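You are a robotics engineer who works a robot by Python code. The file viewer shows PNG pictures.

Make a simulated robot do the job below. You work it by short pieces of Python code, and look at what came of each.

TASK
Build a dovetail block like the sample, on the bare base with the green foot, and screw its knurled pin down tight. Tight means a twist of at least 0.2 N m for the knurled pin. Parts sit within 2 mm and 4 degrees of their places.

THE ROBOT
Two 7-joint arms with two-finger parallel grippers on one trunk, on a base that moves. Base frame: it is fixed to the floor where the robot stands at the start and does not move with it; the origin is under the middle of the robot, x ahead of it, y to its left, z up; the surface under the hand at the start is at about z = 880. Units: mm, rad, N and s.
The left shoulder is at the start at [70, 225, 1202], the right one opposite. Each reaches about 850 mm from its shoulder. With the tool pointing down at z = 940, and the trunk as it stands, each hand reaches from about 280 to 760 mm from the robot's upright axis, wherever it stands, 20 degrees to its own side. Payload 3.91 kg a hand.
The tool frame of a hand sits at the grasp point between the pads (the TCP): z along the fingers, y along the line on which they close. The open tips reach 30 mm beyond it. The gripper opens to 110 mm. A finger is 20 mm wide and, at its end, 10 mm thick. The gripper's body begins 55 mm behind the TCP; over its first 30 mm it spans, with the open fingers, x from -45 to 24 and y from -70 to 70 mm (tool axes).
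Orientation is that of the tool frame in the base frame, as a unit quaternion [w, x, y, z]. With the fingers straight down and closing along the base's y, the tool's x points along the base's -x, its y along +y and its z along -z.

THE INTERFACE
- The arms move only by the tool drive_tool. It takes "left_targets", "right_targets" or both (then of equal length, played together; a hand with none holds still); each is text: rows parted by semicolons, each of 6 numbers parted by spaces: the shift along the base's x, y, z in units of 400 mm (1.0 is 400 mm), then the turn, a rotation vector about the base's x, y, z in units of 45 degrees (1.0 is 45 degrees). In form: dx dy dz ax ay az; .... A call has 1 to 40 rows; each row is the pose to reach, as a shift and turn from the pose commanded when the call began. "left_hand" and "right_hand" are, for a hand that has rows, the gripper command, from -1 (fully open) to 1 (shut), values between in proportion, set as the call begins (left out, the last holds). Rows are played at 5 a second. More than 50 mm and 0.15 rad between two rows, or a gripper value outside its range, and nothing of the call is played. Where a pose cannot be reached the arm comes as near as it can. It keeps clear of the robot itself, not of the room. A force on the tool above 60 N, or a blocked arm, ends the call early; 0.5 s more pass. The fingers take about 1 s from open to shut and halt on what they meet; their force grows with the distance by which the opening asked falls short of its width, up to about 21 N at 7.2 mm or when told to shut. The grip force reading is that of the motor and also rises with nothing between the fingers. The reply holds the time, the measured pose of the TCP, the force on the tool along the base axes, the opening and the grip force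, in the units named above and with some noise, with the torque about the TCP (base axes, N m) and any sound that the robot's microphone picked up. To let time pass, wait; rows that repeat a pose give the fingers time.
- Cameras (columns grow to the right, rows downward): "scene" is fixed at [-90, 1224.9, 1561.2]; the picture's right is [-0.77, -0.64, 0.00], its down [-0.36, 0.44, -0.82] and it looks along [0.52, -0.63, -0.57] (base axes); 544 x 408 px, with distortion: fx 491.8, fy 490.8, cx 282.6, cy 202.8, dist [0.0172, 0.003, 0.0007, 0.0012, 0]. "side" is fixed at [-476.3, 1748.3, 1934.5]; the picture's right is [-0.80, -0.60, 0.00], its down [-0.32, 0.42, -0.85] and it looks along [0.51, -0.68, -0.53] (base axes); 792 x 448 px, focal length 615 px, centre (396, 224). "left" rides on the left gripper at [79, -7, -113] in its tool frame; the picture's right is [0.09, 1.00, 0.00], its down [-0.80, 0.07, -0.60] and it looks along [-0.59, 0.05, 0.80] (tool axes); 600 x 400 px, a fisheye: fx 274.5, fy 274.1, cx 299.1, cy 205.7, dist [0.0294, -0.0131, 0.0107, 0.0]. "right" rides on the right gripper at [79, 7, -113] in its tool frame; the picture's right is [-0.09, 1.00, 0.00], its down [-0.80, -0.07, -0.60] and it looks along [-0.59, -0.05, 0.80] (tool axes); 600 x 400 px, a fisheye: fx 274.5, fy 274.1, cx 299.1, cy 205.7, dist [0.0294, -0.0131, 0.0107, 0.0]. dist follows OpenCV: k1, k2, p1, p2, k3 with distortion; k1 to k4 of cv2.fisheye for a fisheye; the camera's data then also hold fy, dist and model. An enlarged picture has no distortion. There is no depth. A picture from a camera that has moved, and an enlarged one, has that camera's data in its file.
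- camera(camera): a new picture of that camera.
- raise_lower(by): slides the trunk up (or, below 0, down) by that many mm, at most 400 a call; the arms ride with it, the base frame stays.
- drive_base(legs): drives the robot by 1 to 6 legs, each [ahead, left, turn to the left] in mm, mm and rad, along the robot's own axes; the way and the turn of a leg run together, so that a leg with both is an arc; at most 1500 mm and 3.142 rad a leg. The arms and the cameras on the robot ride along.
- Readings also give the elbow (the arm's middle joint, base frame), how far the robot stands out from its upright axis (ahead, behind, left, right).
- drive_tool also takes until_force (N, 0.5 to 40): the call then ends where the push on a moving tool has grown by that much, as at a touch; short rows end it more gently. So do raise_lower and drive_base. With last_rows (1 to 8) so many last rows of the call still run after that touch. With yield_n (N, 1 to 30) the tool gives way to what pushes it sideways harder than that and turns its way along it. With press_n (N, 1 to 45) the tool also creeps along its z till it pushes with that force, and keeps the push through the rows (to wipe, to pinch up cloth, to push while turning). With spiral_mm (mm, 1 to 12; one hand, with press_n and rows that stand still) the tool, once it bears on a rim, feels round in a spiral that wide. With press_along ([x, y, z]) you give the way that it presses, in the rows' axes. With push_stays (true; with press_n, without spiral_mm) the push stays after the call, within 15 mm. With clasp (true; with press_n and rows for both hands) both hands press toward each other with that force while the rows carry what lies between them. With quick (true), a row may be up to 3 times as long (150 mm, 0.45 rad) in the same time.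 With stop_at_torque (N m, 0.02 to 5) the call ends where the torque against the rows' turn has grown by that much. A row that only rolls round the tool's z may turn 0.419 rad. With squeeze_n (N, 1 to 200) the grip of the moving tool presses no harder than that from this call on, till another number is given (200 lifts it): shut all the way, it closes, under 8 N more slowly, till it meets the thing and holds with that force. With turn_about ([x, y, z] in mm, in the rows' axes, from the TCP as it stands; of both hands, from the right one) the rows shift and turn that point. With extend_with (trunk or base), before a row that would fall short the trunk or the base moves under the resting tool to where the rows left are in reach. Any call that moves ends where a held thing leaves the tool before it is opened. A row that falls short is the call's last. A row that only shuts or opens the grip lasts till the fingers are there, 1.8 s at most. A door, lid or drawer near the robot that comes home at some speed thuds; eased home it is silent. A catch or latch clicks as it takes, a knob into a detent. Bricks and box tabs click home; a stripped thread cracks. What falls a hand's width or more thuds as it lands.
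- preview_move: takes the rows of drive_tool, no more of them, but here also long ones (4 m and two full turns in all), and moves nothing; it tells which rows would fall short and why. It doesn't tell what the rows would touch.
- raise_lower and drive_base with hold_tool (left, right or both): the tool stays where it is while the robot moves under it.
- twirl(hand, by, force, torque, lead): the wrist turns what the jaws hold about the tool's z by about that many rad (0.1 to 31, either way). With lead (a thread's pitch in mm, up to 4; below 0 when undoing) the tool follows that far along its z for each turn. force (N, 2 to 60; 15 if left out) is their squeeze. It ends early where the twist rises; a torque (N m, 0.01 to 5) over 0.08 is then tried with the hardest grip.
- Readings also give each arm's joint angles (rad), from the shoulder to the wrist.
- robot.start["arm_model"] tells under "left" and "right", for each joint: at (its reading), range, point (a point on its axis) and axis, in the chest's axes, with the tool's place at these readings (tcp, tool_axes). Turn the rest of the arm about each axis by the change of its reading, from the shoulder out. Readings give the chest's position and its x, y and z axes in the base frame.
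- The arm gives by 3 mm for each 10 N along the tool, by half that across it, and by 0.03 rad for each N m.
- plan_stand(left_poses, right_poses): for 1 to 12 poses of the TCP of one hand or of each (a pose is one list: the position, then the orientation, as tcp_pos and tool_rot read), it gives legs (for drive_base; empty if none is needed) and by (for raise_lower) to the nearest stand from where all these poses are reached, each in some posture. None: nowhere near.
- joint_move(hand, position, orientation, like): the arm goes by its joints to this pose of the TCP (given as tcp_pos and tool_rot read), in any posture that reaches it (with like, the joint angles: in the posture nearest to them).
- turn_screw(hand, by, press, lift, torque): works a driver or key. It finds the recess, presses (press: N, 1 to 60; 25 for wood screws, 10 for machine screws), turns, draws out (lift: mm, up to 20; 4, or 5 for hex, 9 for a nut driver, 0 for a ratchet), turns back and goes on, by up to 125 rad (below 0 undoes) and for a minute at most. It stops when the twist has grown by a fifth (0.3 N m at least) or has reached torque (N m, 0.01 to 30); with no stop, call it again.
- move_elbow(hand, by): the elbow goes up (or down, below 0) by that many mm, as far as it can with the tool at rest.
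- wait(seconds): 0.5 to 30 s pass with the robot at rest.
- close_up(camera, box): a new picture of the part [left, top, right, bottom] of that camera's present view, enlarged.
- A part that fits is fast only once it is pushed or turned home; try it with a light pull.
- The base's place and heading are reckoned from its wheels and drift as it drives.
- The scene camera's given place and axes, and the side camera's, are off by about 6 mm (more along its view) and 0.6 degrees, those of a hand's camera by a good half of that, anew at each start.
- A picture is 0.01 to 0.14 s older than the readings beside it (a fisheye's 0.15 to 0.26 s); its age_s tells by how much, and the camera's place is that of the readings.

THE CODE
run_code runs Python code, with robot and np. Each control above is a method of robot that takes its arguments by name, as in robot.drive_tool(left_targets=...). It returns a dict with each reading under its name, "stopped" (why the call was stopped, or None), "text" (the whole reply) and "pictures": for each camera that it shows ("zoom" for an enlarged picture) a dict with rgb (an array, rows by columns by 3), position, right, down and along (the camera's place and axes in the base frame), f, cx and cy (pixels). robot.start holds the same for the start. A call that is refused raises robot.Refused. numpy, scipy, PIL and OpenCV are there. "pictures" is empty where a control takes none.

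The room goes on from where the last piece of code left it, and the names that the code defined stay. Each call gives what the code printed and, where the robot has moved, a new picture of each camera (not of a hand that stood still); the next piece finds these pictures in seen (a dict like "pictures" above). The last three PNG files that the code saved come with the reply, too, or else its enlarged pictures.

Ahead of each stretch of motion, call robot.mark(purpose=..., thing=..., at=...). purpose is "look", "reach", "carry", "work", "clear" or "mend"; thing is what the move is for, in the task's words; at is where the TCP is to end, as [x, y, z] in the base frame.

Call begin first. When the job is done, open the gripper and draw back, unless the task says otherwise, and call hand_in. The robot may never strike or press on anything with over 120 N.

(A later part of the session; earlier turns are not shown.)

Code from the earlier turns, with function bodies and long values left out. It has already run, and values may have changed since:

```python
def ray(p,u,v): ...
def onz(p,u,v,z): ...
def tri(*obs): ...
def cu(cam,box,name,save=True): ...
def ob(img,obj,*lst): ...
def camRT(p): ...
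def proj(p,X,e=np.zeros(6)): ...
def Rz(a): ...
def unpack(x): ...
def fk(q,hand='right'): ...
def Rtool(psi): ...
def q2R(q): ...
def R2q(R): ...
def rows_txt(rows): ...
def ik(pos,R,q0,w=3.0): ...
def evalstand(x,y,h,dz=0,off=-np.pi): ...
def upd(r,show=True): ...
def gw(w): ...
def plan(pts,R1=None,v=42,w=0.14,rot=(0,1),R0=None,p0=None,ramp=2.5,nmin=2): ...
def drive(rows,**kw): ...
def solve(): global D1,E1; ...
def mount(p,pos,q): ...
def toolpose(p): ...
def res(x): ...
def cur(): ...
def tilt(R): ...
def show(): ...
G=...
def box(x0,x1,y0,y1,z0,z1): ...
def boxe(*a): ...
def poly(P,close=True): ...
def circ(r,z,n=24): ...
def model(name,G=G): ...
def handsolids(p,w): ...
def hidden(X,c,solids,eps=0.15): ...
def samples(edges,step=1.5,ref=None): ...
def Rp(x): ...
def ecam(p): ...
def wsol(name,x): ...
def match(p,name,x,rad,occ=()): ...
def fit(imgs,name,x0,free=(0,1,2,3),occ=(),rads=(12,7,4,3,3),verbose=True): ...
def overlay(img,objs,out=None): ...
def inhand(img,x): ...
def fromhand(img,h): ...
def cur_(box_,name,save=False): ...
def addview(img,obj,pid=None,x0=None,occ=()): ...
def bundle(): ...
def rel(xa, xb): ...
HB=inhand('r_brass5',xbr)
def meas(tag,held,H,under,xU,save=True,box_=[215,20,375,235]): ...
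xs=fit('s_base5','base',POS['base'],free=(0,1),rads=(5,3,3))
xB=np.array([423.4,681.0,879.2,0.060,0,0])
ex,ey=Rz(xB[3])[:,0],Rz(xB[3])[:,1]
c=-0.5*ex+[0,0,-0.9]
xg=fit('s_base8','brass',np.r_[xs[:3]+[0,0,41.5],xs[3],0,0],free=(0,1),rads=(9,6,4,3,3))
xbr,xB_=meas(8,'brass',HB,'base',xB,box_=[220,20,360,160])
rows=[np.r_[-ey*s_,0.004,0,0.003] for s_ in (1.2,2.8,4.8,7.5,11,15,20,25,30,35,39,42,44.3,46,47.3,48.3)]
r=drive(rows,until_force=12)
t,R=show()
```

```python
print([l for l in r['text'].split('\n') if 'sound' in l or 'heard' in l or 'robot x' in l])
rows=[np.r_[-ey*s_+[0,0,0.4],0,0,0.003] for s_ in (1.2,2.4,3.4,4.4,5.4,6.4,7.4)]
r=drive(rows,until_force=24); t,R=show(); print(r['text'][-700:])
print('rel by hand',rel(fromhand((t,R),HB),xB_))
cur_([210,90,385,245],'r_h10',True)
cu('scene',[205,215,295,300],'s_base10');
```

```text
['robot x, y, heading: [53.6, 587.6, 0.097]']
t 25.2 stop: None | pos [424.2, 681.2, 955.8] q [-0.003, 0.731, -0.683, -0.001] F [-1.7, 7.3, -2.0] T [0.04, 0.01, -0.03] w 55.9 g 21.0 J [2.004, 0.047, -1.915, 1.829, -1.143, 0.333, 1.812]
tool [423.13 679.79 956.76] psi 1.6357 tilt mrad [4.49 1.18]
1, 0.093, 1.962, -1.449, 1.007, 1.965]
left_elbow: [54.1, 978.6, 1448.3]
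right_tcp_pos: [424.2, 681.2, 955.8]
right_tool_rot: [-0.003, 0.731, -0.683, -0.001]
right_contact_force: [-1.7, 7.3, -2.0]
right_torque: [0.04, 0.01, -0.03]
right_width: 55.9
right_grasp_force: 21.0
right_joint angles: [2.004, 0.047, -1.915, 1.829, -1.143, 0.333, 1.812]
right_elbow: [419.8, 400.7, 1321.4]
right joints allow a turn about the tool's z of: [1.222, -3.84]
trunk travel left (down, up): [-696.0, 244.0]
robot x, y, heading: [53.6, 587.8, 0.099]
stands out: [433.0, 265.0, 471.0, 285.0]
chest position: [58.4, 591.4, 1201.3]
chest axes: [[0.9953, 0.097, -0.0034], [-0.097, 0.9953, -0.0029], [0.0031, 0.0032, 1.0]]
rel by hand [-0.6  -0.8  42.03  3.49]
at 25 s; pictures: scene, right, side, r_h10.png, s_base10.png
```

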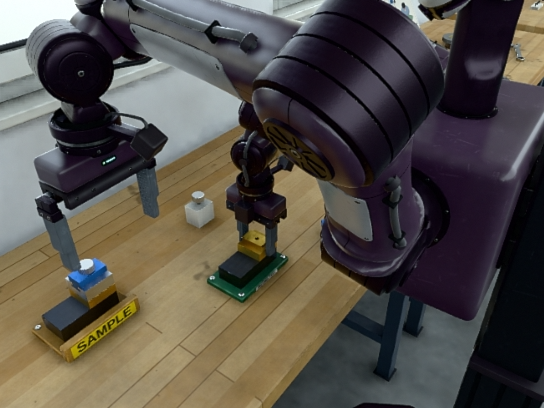

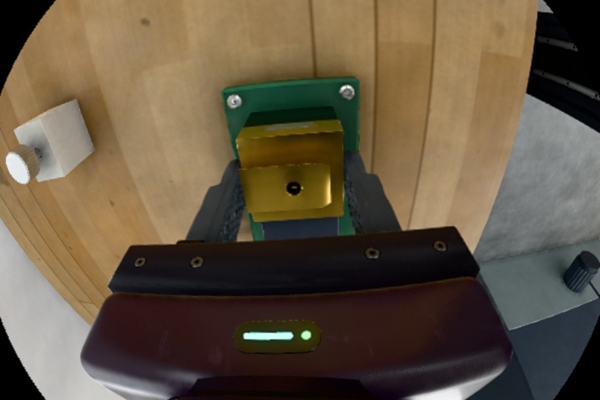

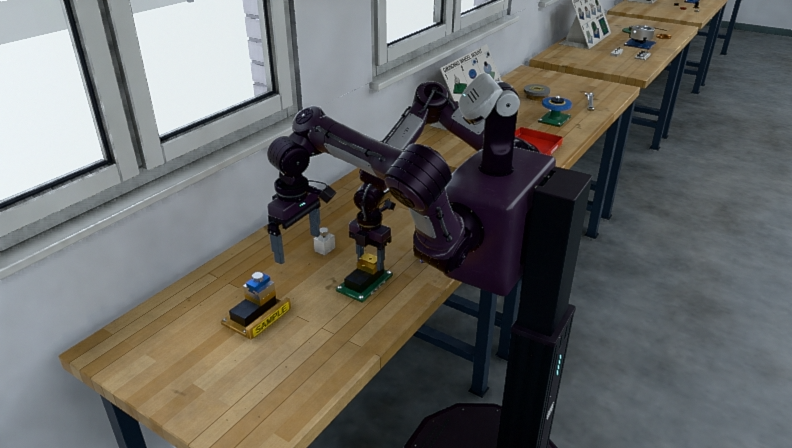

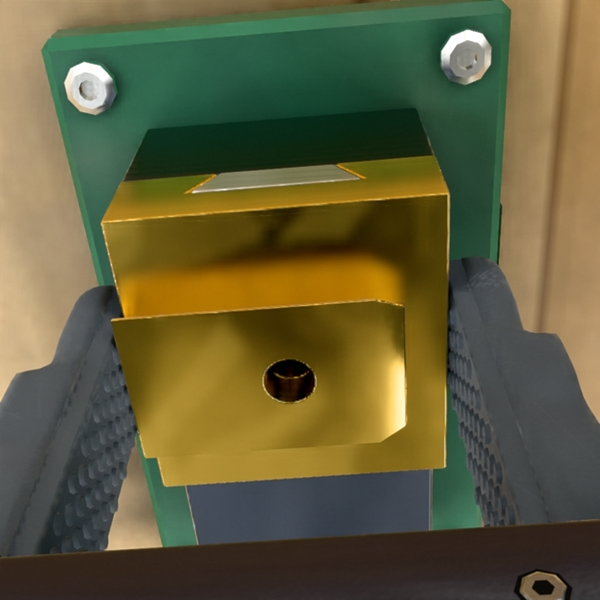

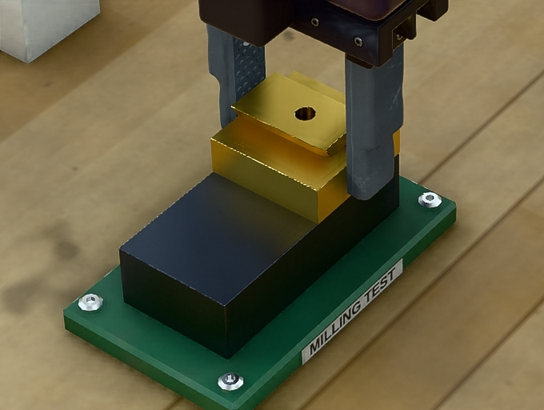

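```python
cur_([230,95,350,150],'r_m10',True)
t,R=cur()
sil=np.array([702.0,294.0]); psiS=0.115+np.pi
rows=plan([t+[0,0,25],t+[12,-20,58],[670,335,1005],[sil[0],sil[1],968]],Rtool(psiS),rot=(0.07,0.95),v=45)
print(len(rows),robot.preview_move(right_targets=rows_txt(rows+[rows[-1]-[0,0,55,0,0,0]]))['text'])
```

```text
16 every row is in reach
at 25 s; pictures: scene, side, r_m10.png
```

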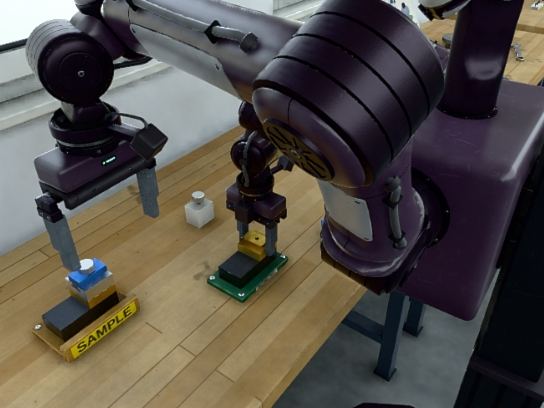

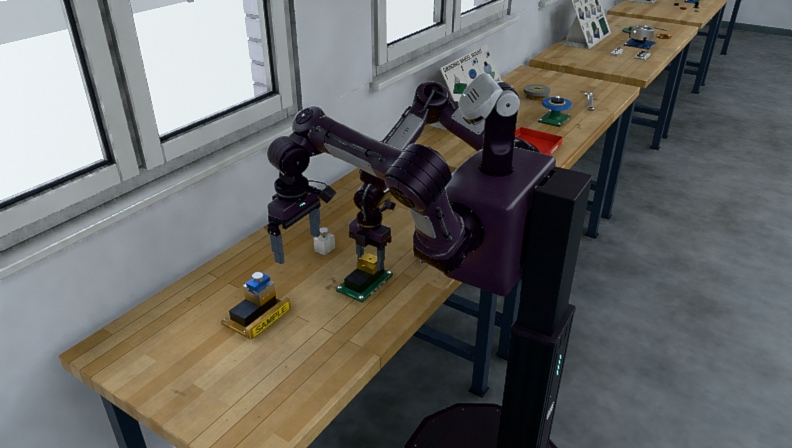

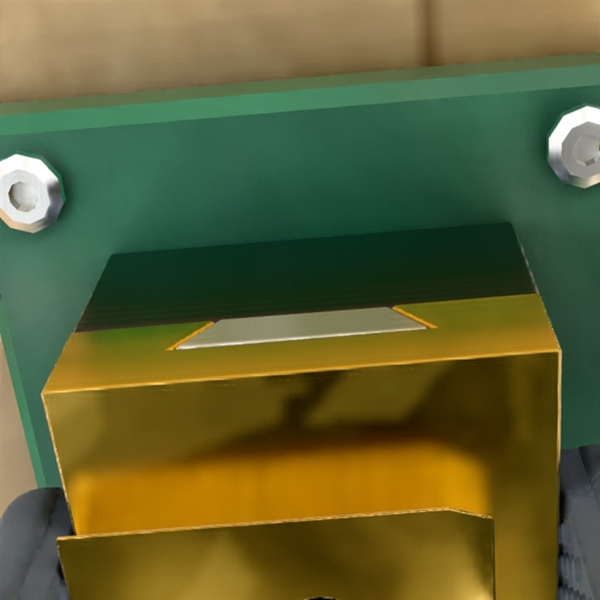

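```python
robot.mark(purpose='clear',thing='brass slide of the dovetail block',at=[423,679,990])
r=drive([np.zeros(6)],right_hand=gw(82)); t,R=show()
cur_([210,90,385,245],'r_h11')
xbr=fit('r_h11','brass',np.r_[423.3,680.5,921,0.06,0,0],rads=(16,10,6,4,3,3))
assert r['right_width']>75
robot.mark(purpose='reach',thing='silver block of the dovetail block',at=[702,294,914])
rows=plan([t+[0,0,28],t+[12,-20,60],[670,335,1005],[sil[0],sil[1],968]],Rtool(psiS),rot=(0.07,0.95),v=45)
r=drive(rows); t,R=show()
cur_([232,80,348,190],'r_sil12')
X=onz(robot.camera(camera='right')['pictures']['right'],290,145,903)
xS=fit('r_sil12','silver',np.r_[702.5,294,880,0.115,0,0],rads=(24,16,10,6,4,3,3)); fit('r_sil12','silver',xS,free=range(6),rads=(4,3,3))
overlay('r_sil12',[('silver',xS)])
cu('scene',[205,215,295,300],'s_base12'); cu('left',[85,65,180,135],'l_base12');
```

```text
t 27.2 stop: None | pos [422.2, 679.7, 956.4] q [-0.001, 0.729, -0.684, -0.001] F [0.3, 0.4, -0.5] T [0.0, 0.01, -0.03] w 81.8 g 0.0 J [2.004, 0.04, -1.913, 1.822, -1.148, 0.337, 1.815]
tool [423.16 679.53 957.3 ] psi 1.6331 tilt mrad [1.36 2.68]
brass ['r_h11'] [423.85 679.78 922.23] yaw 0.0627 tilt mrad [0. 0.] n 236 med 0.41 inl 0.87
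t 30.9 stop: None | pos [702.8, 288.9, 964.7] q [-0.003, 0.998, 0.059, -0.003] F [0.6, 0.1, -0.8] T [0.01, -0.01, -0.02] w 81.8 g 0.0 J [1.957, 0.534, -2.393, 0.984, -1.223, 0.618, -1.171]
tool [702.76 290.06 965.74] psi -3.0222 tilt mrad [7.29 6.96]
silver ['r_sil12'] [703.74 290.71 880.7 ] yaw 0.1127 tilt mrad [0. 0.] n 230 med 0.32 inl 0.82
silver ['r_sil12'] [703.76 290.74 880.72] yaw 0.1124 tilt mrad [ 1.3  -1.06] n 230 med 0.32 inl 0.84
at 31 s; pictures: scene, right, side, r_sil12_o.png, s_base12.png, l_base12.png
```

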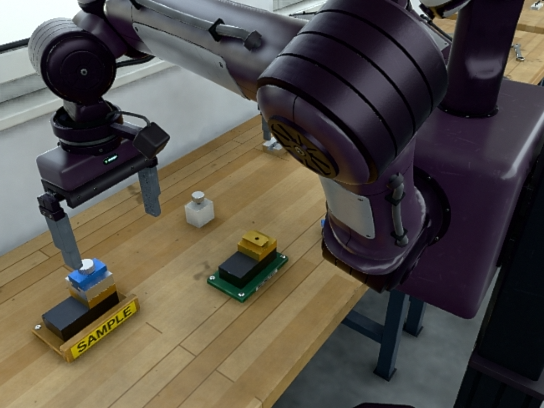

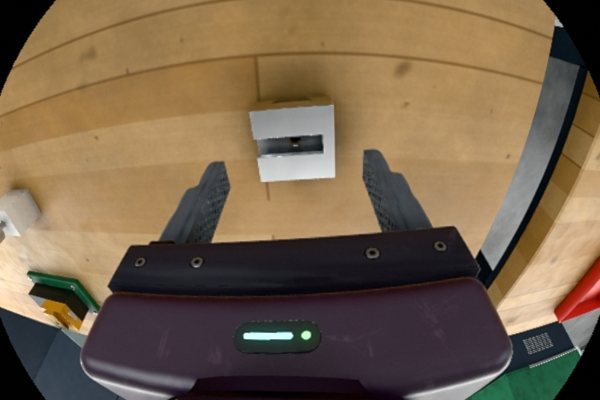

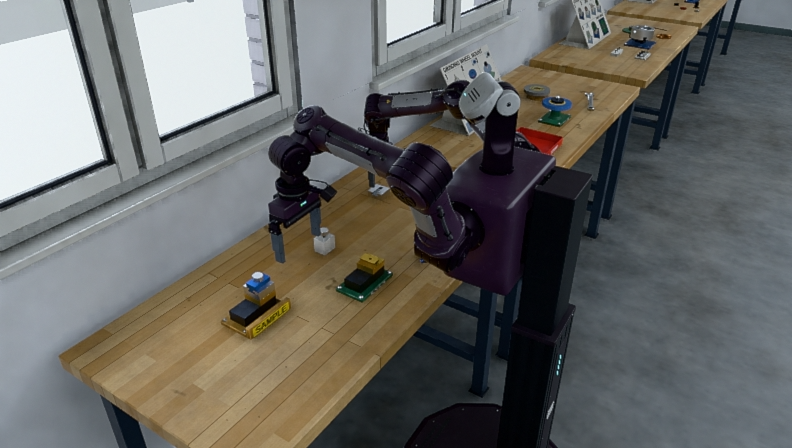

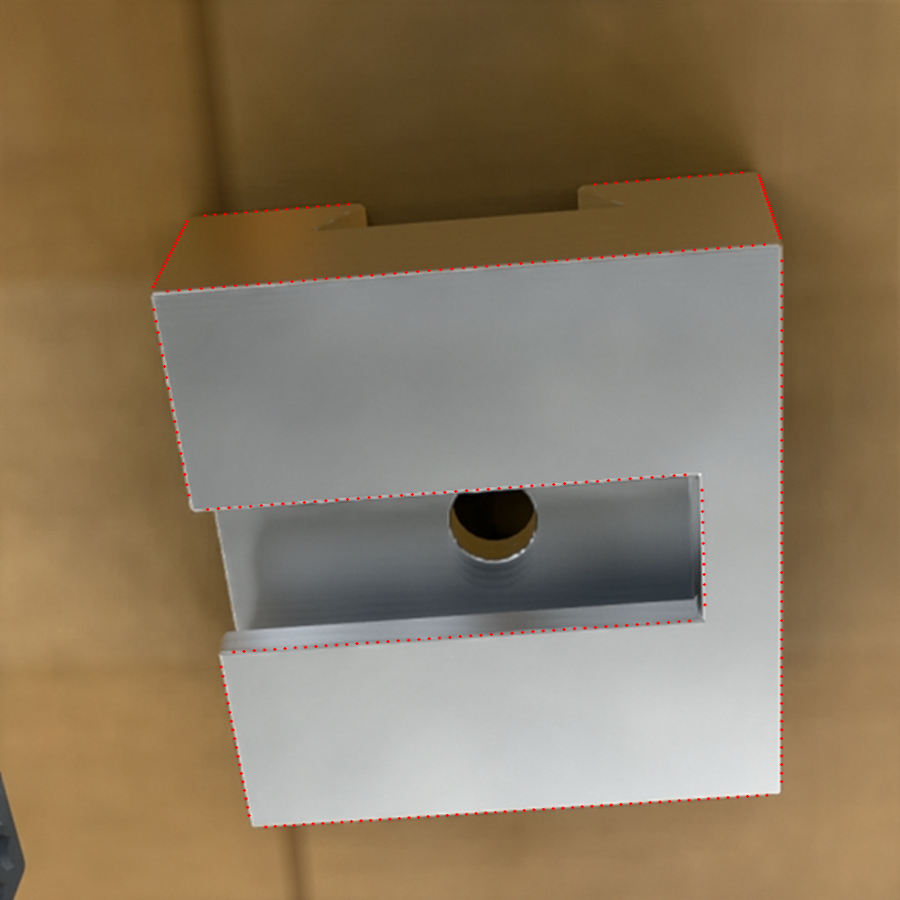

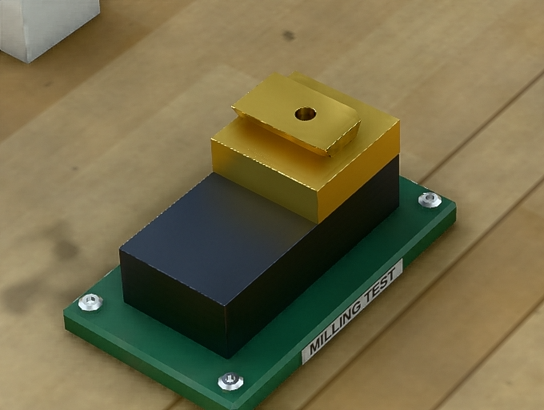

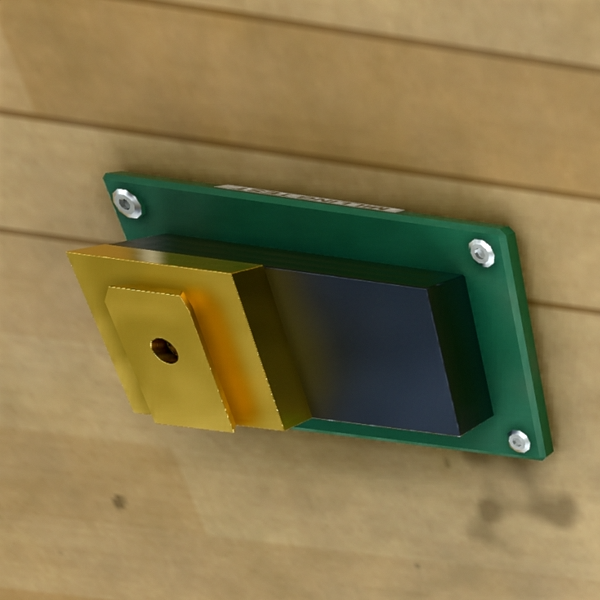

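```python
rows=plan([[703.7,290.7,945],[703.7,290.7,914.2]],Rtool(xS[3]+np.pi),v=20,rot=(0,.6))
r=drive(rows); t,R=show()
assert r['stopped'] is None and np.linalg.norm(t-[703.7,290.7,914.2])<3.5
r=drive([np.zeros(6)],right_hand=1); t,R=show()
cur_([210,100,385,245],'r_h13')
x4=fit('r_h13','silver',xS,rads=(16,10,6,4,3,3)); x6=fit('r_h13','silver',x4,free=range(6),rads=(4,3,3)); HS=inhand('r_h13',x6); print(HS[0])
overlay('r_h13',[('silver',x6)])
```

```text
t 32.8 stop: None | pos [703.8, 292.3, 914.6] q [0.0, 0.998, 0.056, -0.001] F [0.2, -0.7, 0.5] T [-0.02, 0.0, 0.02] w 81.8 g 0.0 J [1.826, 0.548, -2.309, 0.955, -1.182, 0.518, -1.155]
tool [702.86 290.79 914.58] psi -3.0329 tilt mrad [-1.77  2.28]
t 34.1 stop: None | pos [704.0, 292.0, 914.5] q [0.002, 0.998, 0.055, -0.001] F [0.5, 0.2, 0.0] T [0.03, -0.03, 0.0] w 56.0 g 21.3 J [1.826, 0.545, -2.311, 0.953, -1.185, 0.517, -1.155]
tool [703.81 289.95 914.89] psi -3.0332 tilt mrad [-5.9   0.98]
silver ['r_h13'] [703.93 289.81 879.8 ] yaw 0.1077 tilt mrad [0. 0.] n 216 med 0.47 inl 0.94
silver ['r_h13'] [703.97 289.81 879.8 ] yaw 0.1075 tilt mrad [ 0.04 -3.62] n 216 med 0.32 inl 0.81
[ 0.21 -0.05 35.09]
at 34 s; pictures: scene, right, side, r_h13_o.png
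```

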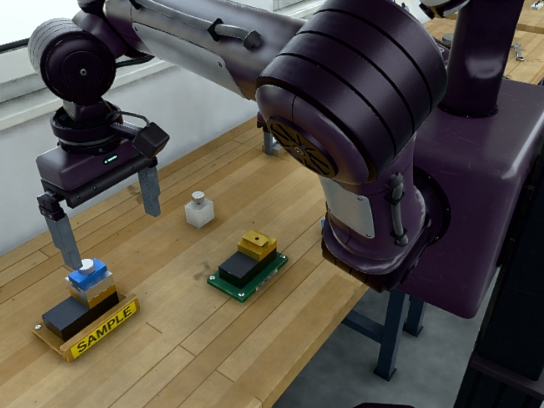

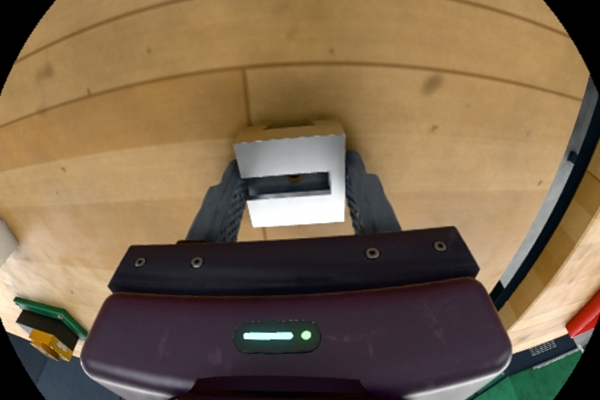

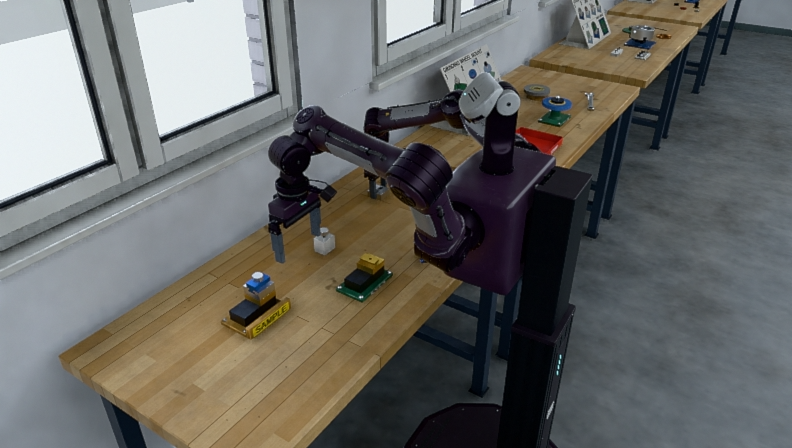

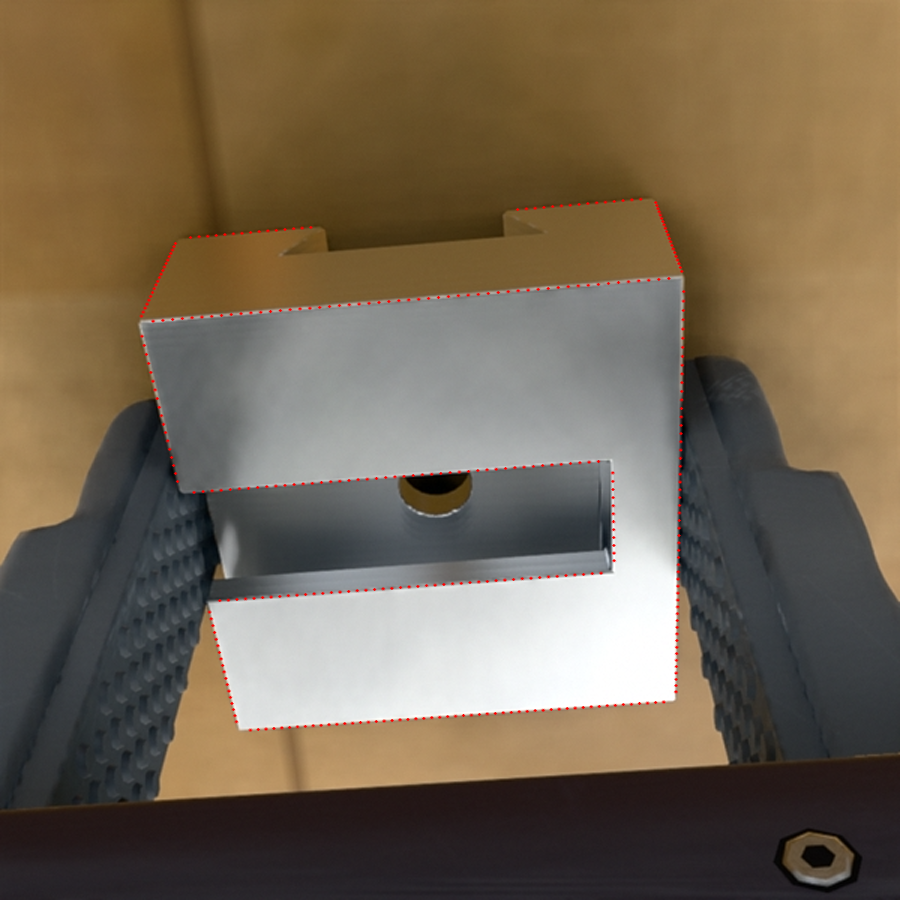

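```python
xBR=np.array([423.6,680.3,921.3,0.062,0,0]); ex,ey=Rz(xBR[3])[:,0],Rz(xBR[3])[:,1]
goal=xBR[:3]-54*ex+[0,0,G['h1']+35+11]
robot.mark(purpose='carry',thing='silver block of the dovetail block',at=list(np.round(xBR[:3]-51*ex+[0,0,G['h1']+35],1)))
rows=plan([t+[0,0,22],t+[-25,25,70],goal+[8,-25,32],goal],Rtool(xBR[3]+np.pi),rot=(0.1,0.9),v=45)
print(len(rows),robot.preview_move(right_targets=rows_txt(rows))['text'])
r=drive(rows); t,R=show()
xsi,xu=meas(14,'silver',HS,'brass',xBR,box_=[220,15,360,155])
cu('scene',[225,205,315,280],'s_base14');
```

```text
15 every row is in reach
t 38.2 stop: None | pos [370.0, 678.5, 985.9] q [-0.001, 0.999, 0.032, -0.001] F [0.4, -0.3, -2.0] T [0.0, -0.01, -0.01] w 56.0 g 20.5 J [2.084, 0.04, -1.819, 1.979, -1.155, 0.38, 0.417]
tool [369.76 678.76 985.41] psi -3.0766 tilt mrad [-0.84  1.44]
silver ['r_h14'] [369.89 678.81 950.12] yaw 0.0647 tilt mrad [ 4.86 -9.2 ] n 231 med 0.21 inl 0.75
 in hand [ 0.19 -0.07 35.29] [-0.41  5.77 -0.62]
brass ['r_u14'] [424.53 679.12 922.93] yaw 0.0627 tilt mrad [0. 0.] n 217 med 0.3 inl 0.84
 rel [-54.55   3.11  27.19   1.99]
at 38 s; pictures: scene, right, side, r_u14_o.png, s_base14.png
```

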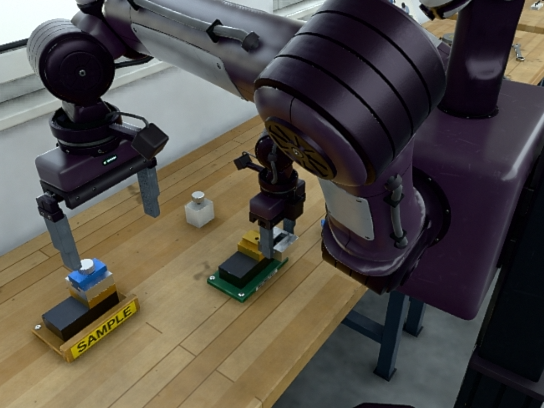

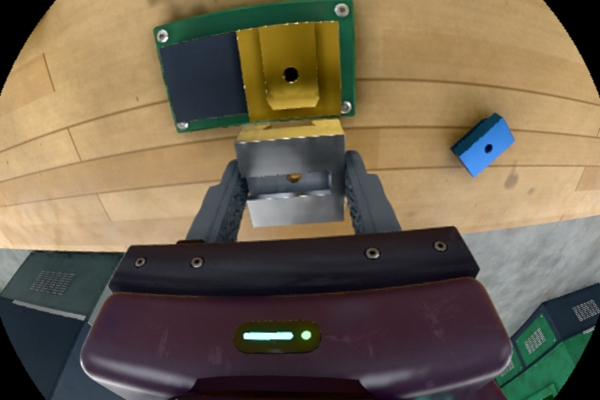

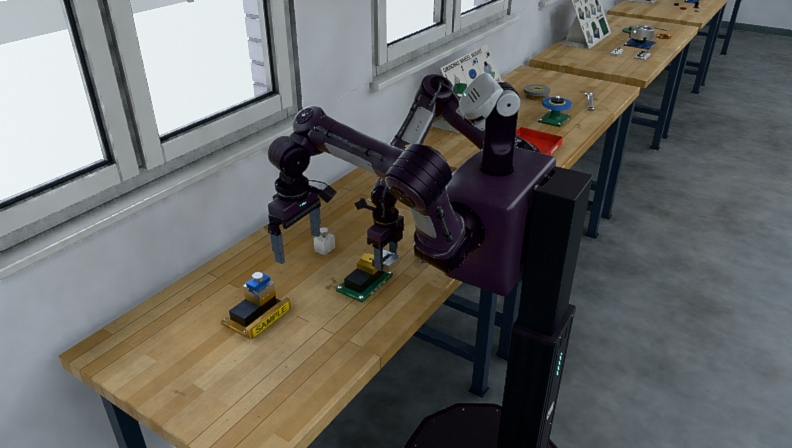

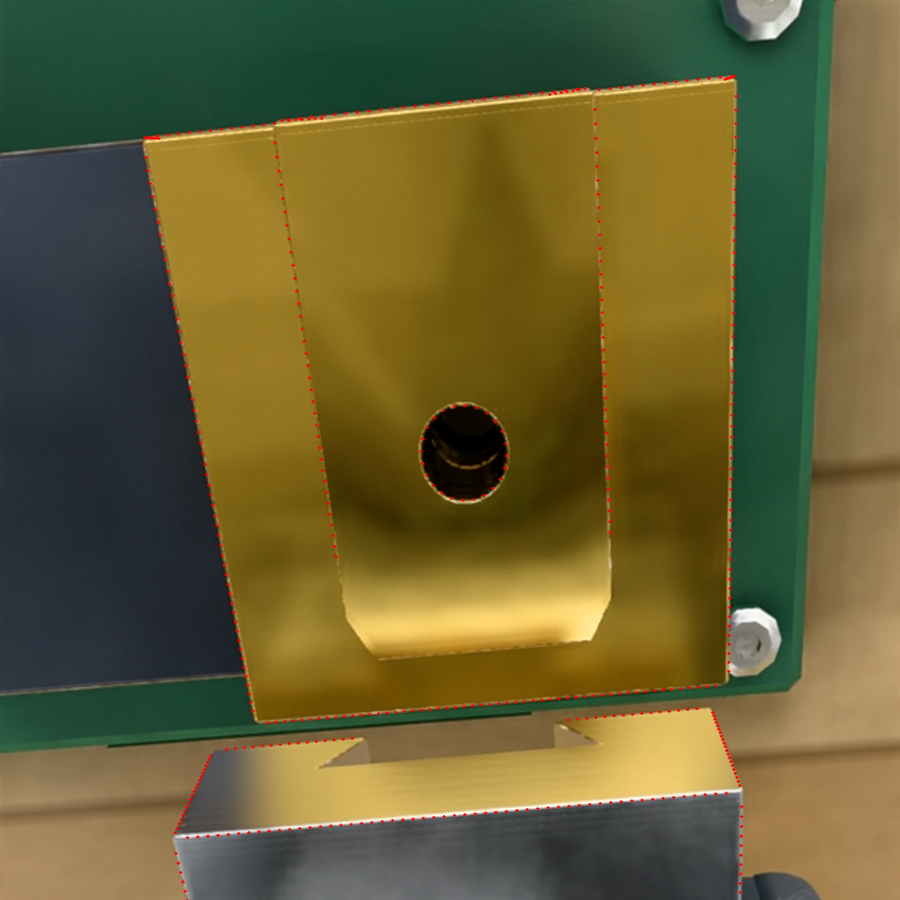

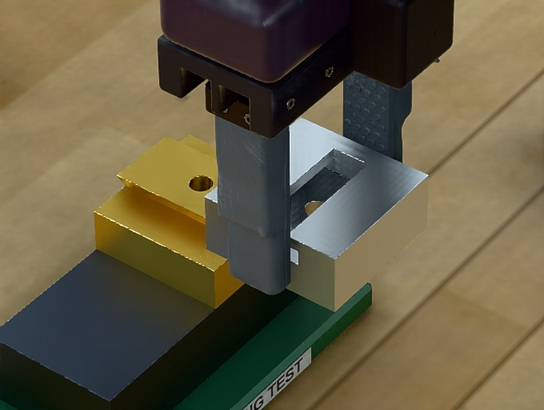

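```python
cur_([440,100,525,185],'r_blue14')
xBL=fit('r_blue14','blue',np.r_[365.3,506,880,.845,0,0],rads=(16,10,6,4,3,3))
xsb=fit('s_base12','brass',np.r_[xs[:3]+[0,0,41.5],xs[3],0,0],free=(0,1,3),rads=(5,4,3,3)); print('brass on base',rel(xsb,xs))
xg=fit('s_base14','silver',np.r_[xsb[:3]+Rz(xsb[3])@[-54.55,3.11,27.5],xsb[3]+.002,0,0],free=(0,2),rads=(6,4,3,3)); print(rel(xg,xsb))
fit('s_base14','silver',xg,free=(0,2,4,5),rads=(3,3))
gap=rel(xg,xsb)[2]-G['h1']; print(gap)
assert 8<gap<12
ex,ey=Rz(xu[3])[:,0],Rz(xu[3])[:,1]
d=3.8*ex-3.1*ey-[0,0,gap-0.3]
r=drive([np.r_[d*k,-0.001*k,0.004*k,-0.002*k] for k in (.3,.65,.88,1)],until_force=6); show()
xsi,xu2=meas(15,'silver',HS,'brass',xu,box_=[220,15,360,155])
cu('scene',[225,205,315,280],'s_base15')
xg=fit('s_base15','silver',np.r_[xsb[:3]+Rz(xsb[3])@[rel(xsi,xu2)[0],rel(xsi,xu2)[1],18.2],xsb[3],0,0],free=(0,2),rads=(6,4,3,3)); print(rel(xg,xsb))
```

```text
blue ['r_blue14'] [364.73 506.28 879.89] yaw 0.8420 tilt mrad [0. 0.] n 194 med 0.44 inl 0.71
brass ['s_base12'] [424.54 679.37 921.71] yaw 0.0662 tilt mrad [0. 0.] n 301 med 0.32 inl 1.0
brass on base [ 0.08 -0.28 41.5   4.78]
silver ['s_base14'] [370.39 678.86 951.18] yaw 0.0682 tilt mrad [0. 0.] n 246 med 0.33 inl 0.91
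[-54.07   3.08  29.47   2.  ]
silver ['s_base14'] [370.42 678.86 951.13] yaw 0.0682 tilt mrad [ 4.31 -0.36] n 246 med 0.31 inl 0.91
11.572596125123233
t 39.3 stop: None | pos [373.2, 676.9, 975.0] q [0.001, 0.999, 0.034, 0.0] F [-1.6, 1.1, 2.0] T [-0.06, -0.06, -0.03] w 56.0 g 20.9 J [2.065, 0.042, -1.843, 1.977, -1.145, 0.354, 0.405]
tool [373.24 674.88 974.61] psi -3.0758 tilt mrad [-1.  -1.1]
silver ['r_h15'] [373.45 674.88 939.29] yaw 0.0663 tilt mrad [  2.56 -12.33] n 228 med 0.27 inl 0.77
 in hand [ 0.17 -0.03 35.32] [-2.6   6.22 -1.42]
brass ['r_u15'] [424.42 678.92 922.49] yaw 0.0598 tilt mrad [0. 0.] n 245 med 0.51 inl 0.84
 rel [-51.12  -0.98  16.8    6.51]
silver ['s_base15'] [374.16 675.   939.95] yaw 0.0662 tilt mrad [0. 0.] n 257 med 0.22 inl 0.94
[-50.55  -1.02  18.24   0.  ]
at 39 s; pictures: scene, right, side, r_u15_o.png, s_base15.png
```

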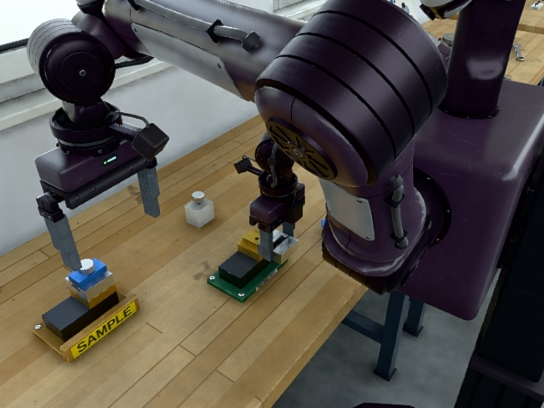

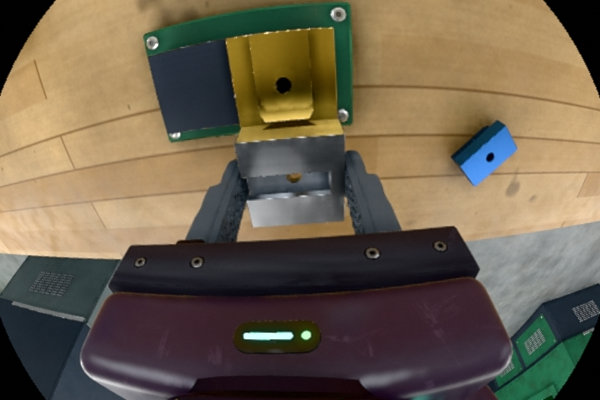

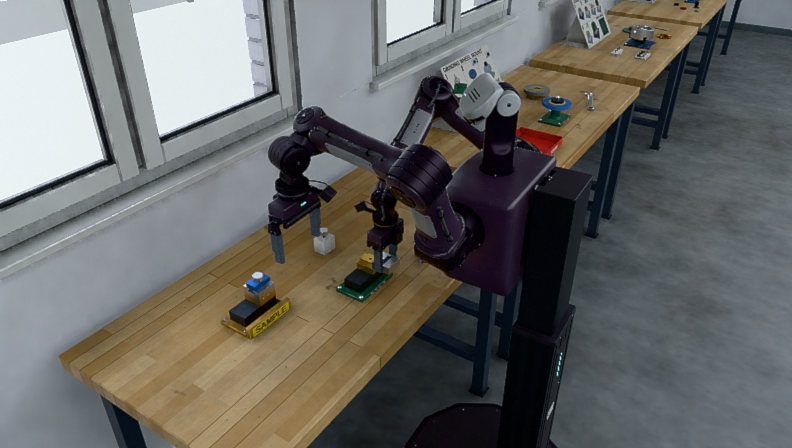

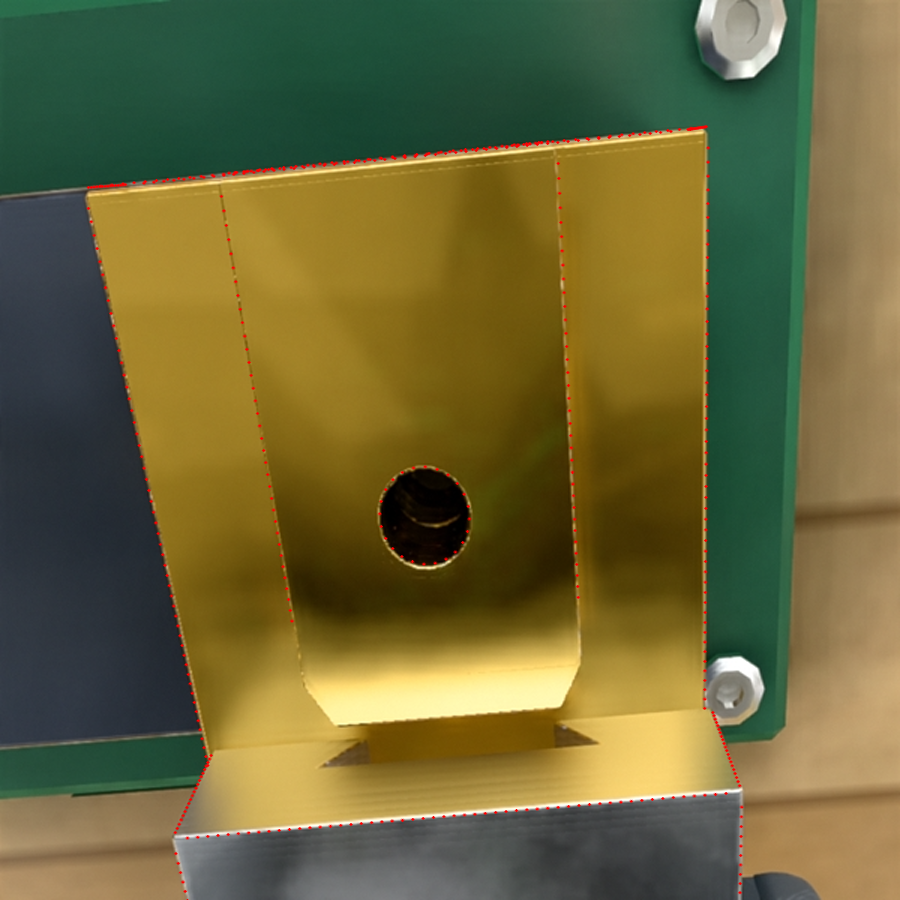

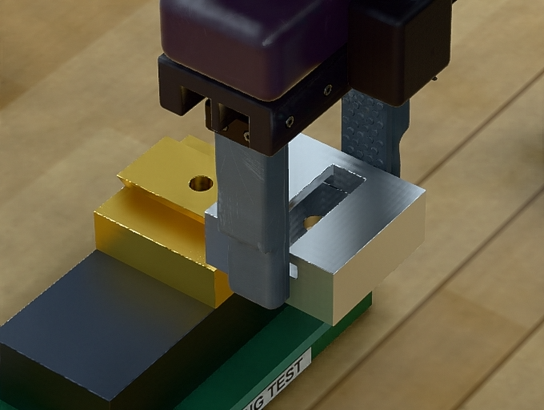

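```python
ex,ey=Rz(0.062)[:,0],Rz(0.062)[:,1]
robot.mark(purpose='work',thing='silver block of the dovetail block',at=[424.2,679,974.7])
c=0.8*ey+[0,0,0.6]
rows=[np.r_[c+ex*s_,-0.001,0.003,-0.003] for s_ in (0.5,1.3,2.6,4.2,6.2,8.6,12,16,21,26,31,36,41,45,48,50,51.6,53,54.2)]
r=drive(rows,until_force=14); t,R=show()
print('rel by hand',rel(fromhand((t,R),HS),xu2))
cur_([210,80,385,245],'r_h16',True)
cu('scene',[225,205,315,280],'s_base16');
```

```text
t 43.3 stop: None | pos [424.2, 680.6, 975.5] q [0.001, 1.0, 0.028, -0.004] F [-8.1, 0.2, 2.7] T [-0.06, 0.02, -0.06] w 56.0 g 21.2 J [2.056, 0.042, -1.911, 1.817, -1.145, 0.401, 0.246]
tool [423.82 679.68 974.3 ] psi -3.0856 tilt mrad [-4.37  6.34]
rel by hand [-0.57  0.7  16.72 -4.8 ]
at 43 s; pictures: scene, right, side, r_h16.png, s_base16.png
```

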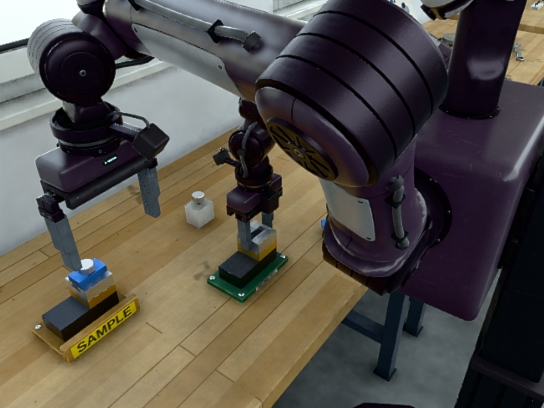

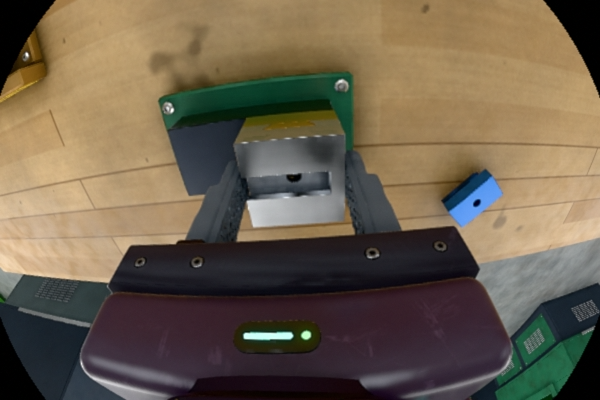

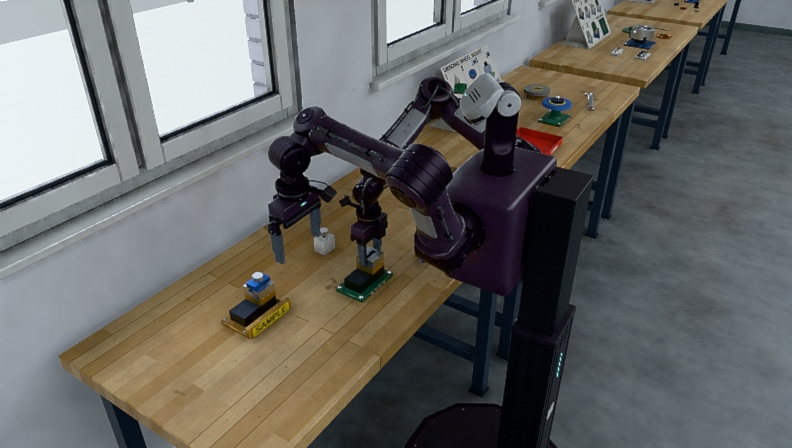

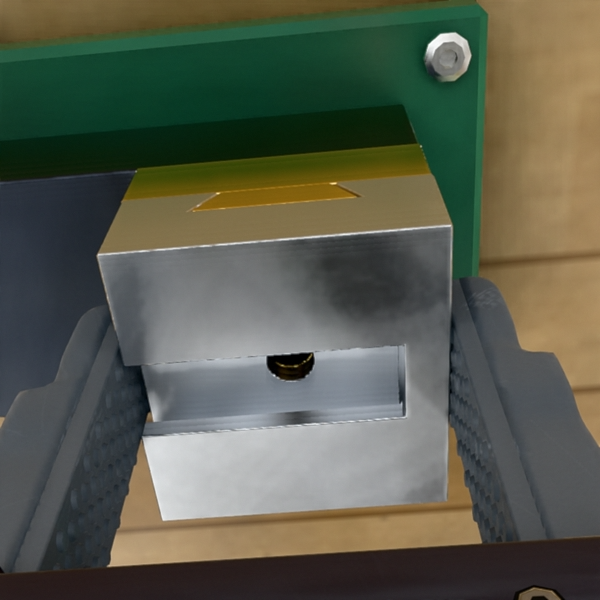

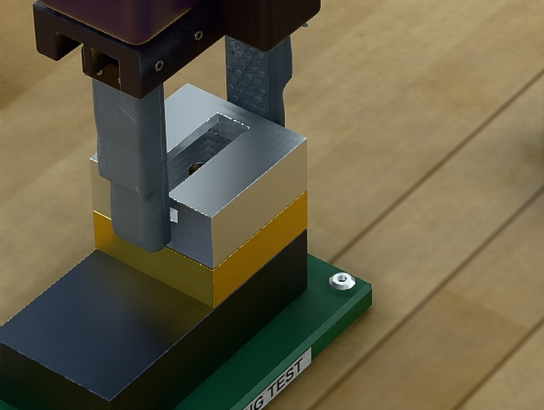

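```python
robot.mark(purpose='clear',thing='silver block of the dovetail block',at=[425,680,1010])
r=drive([np.zeros(6)],right_hand=gw(74)); t,R=show()
assert r['right_width']>68
robot.mark(purpose='reach',thing='blue T-piece of the dovetail block',at=[364.7,506.3,922.7])
rows=plan([t+[0,0,26],t+[-6,-18,48],[370,525,1000],[364.7,506.3,958]],Rtool(0.842+np.pi/2),rot=(0.15,0.95),v=40)
r=drive(rows); t,R=show()
cur_([240,90,345,205],'r_blue17')
xBL=fit('r_blue17','blue',xBL,rads=(20,14,10,6,4,3,3)); fit('r_blue17','blue',xBL,free=range(6),rads=(4,3,3))
overlay('r_blue17',[('blue',xBL)])
cu('scene',[225,205,315,280],'s_base17'); cu('left',[70,65,180,140],'l_base17')
xsb=fit('s_base17','brass',xsb,free=(0,1,3),rads=(4,3,3),occ=wsol('silver',xsb+[0,0,17.9,0,0,0])); print('brass on base',rel(xsb,xs))
xss=fit('s_base17','silver',xsb+[0,0,18.1,0,0,0],free=(0,1,3),rads=(5,4,3,3)); print('silver on base',rel(xss,xs))
```

```text
t 45.0 stop: None | pos [423.2, 680.2, 975.8] q [0.002, 1.0, 0.028, -0.004] F [0.2, 0.5, -0.6] T [0.03, 0.02, -0.02] w 73.8 g 0.0 J [2.058, 0.042, -1.906, 1.822, -1.148, 0.401, 0.253]
tool [422.42 679.61 975.  ] psi -3.0872 tilt mrad [-4.3   6.46]
t 47.1 stop: None | pos [369.4, 505.4, 956.3] q [-0.002, 0.935, -0.354, 0.002] F [0.7, -0.1, 0.2] T [-0.01, -0.01, 0.02] w 73.8 g 0.0 J [2.086, 0.62, -1.984, 2.424, -1.194, 0.19, 1.005]
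tool [370.05 505.67 957.37] psi 2.4162 tilt mrad [ 2.65 -5.15]
blue ['r_blue17'] [363.88 506.19 877.61] yaw 0.8421 tilt mrad [0. 0.] n 159 med 0.25 inl 0.74
blue ['r_blue17'] [364.17 506.22 877.38] yaw 0.8417 tilt mrad [  0.64 -13.63] n 159 med 0.42 inl 0.84
brass ['s_base17'] [425.01 679.35 921.71] yaw 0.0613 tilt mrad [0. 0.] n 129 med 0.52 inl 1.0
brass on base [ 0.56 -0.33 41.5  -0.17]
silver ['s_base17'] [424.82 679.48 939.81] yaw 0.0618 tilt mrad [0. 0.] n 296 med 0.39 inl 1.0
silver on base [ 0.38 -0.18 59.6   0.3 ]
at 47 s; pictures: scene, right, side, r_blue17_o.png, s_base17.png, l_base17.png
```

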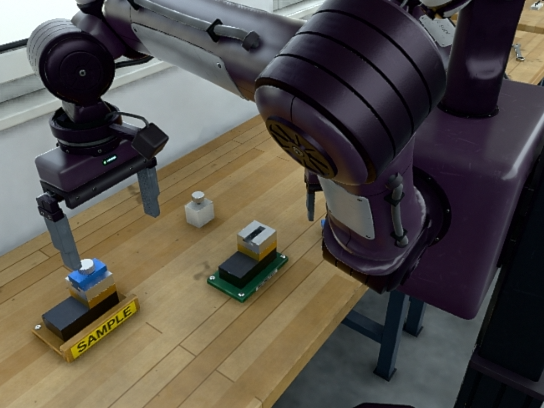

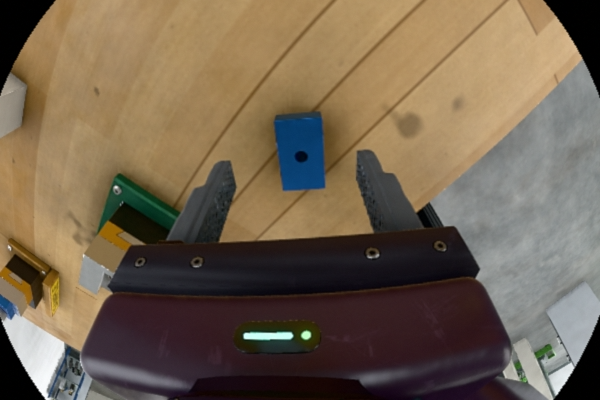

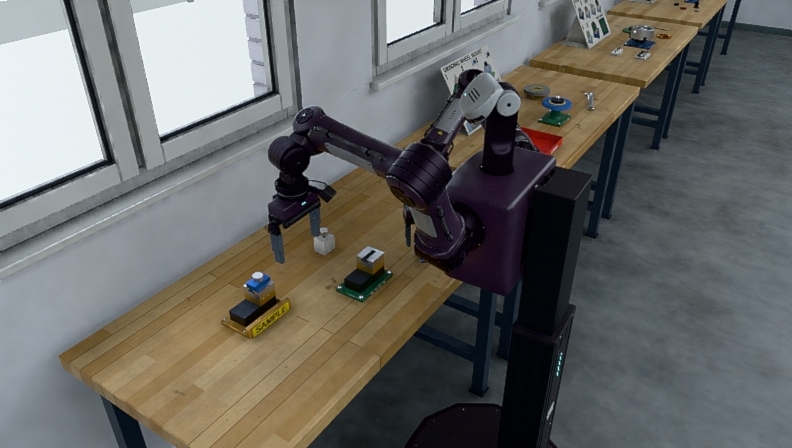

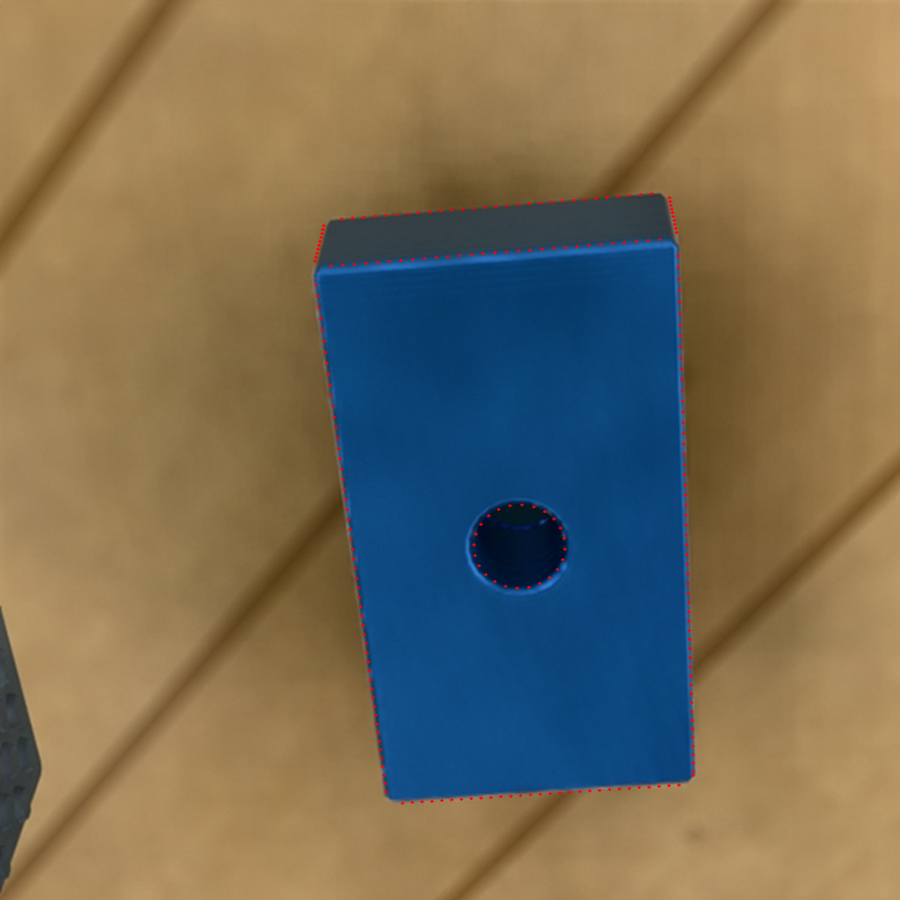

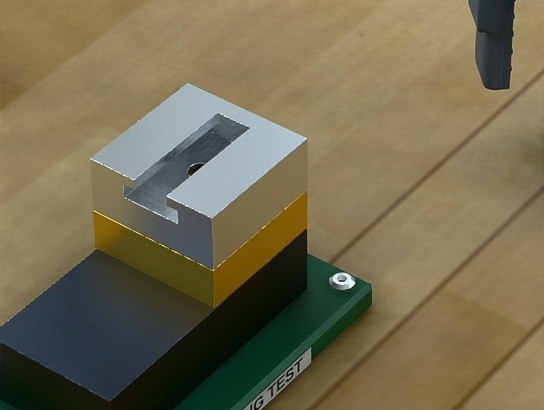

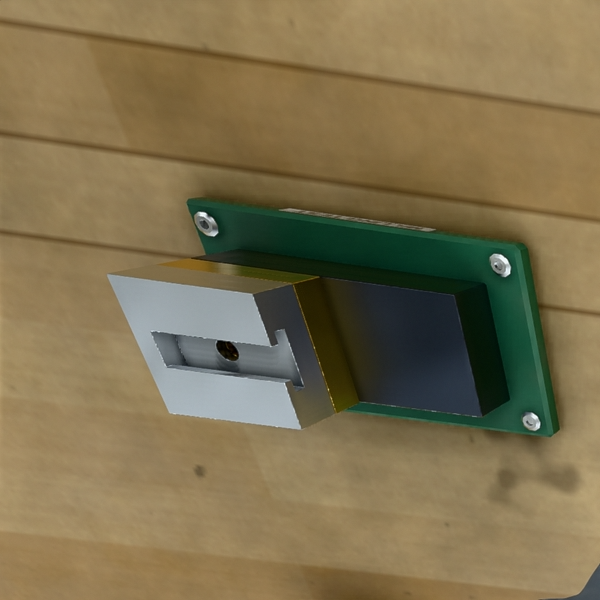

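```python
xBL[2]=879.4; xBL=fit('r_blue17','blue',xBL,free=(0,1,3),rads=(10,7,6,5))
g_=np.r_[xBL[:2],922.5]
rows=plan([g_+[0,0,20],g_],Rtool(xBL[3]+np.pi/2),v=15,rot=(0,.6))
print(len(rows),robot.preview_move(right_targets=rows_txt(rows))['text'])
r=drive(rows,right_hand=gw(52)); t,R=show()
assert r['stopped'] is None and np.linalg.norm(t-g_)<2.5
r=drive([np.zeros(6)],right_hand=1); t,R=show()
cur_([230,115,360,240],'r_h18')
x4=fit('r_h18','blue',xBL,rads=(16,10,6,4,3,3)); x6=fit('r_h18','blue',x4,free=range(6),rads=(4,3,3)); HL=inhand('r_h18',x4); print(HL[0])
overlay('r_h18',[('blue',x4)])
```

```text
blue ['r_blue17'] [364.3  505.79 879.4 ] yaw 0.8422 tilt mrad [0. 0.] n 158 med 0.97 inl 0.54
5 every row is in reach
t 48.4 stop: None | pos [362.9, 504.8, 922.1] q [0.003, 0.935, -0.355, -0.001] F [-0.1, -0.8, -0.1] T [-0.03, -0.02, 0.02] w 51.7 g 0.1 J [1.993, 0.579, -2.044, 2.4, -1.162, 0.077, 1.002]
tool [363.9  504.89 922.38] psi 2.4159 tilt mrad [-6.18  4.29]
t 49.4 stop: None | pos [363.2, 505.1, 922.2] q [0.002, 0.935, -0.354, 0.0] F [-0.4, 0.4, 2.6] T [0.02, 0.0, 0.01] w 31.2 g 21.0 J [1.993, 0.579, -2.042, 2.4, -1.162, 0.073, 1.0]
tool [362.97 505.64 923.58] psi 2.4190 tilt mrad [-3.34  1.22]
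blue ['r_h18'] [362.58 505.98 879.9 ] yaw 0.8462 tilt mrad [0. 0.] n 124 med 0.27 inl 0.74
blue ['r_h18'] [362.53 505.92 879.9 ] yaw 0.8470 tilt mrad [-2.37  2.19] n 124 med 0.28 inl 0.77
[-0.57 -0.15 43.68]
at 49 s; pictures: scene, right, side, r_h18_o.png
```

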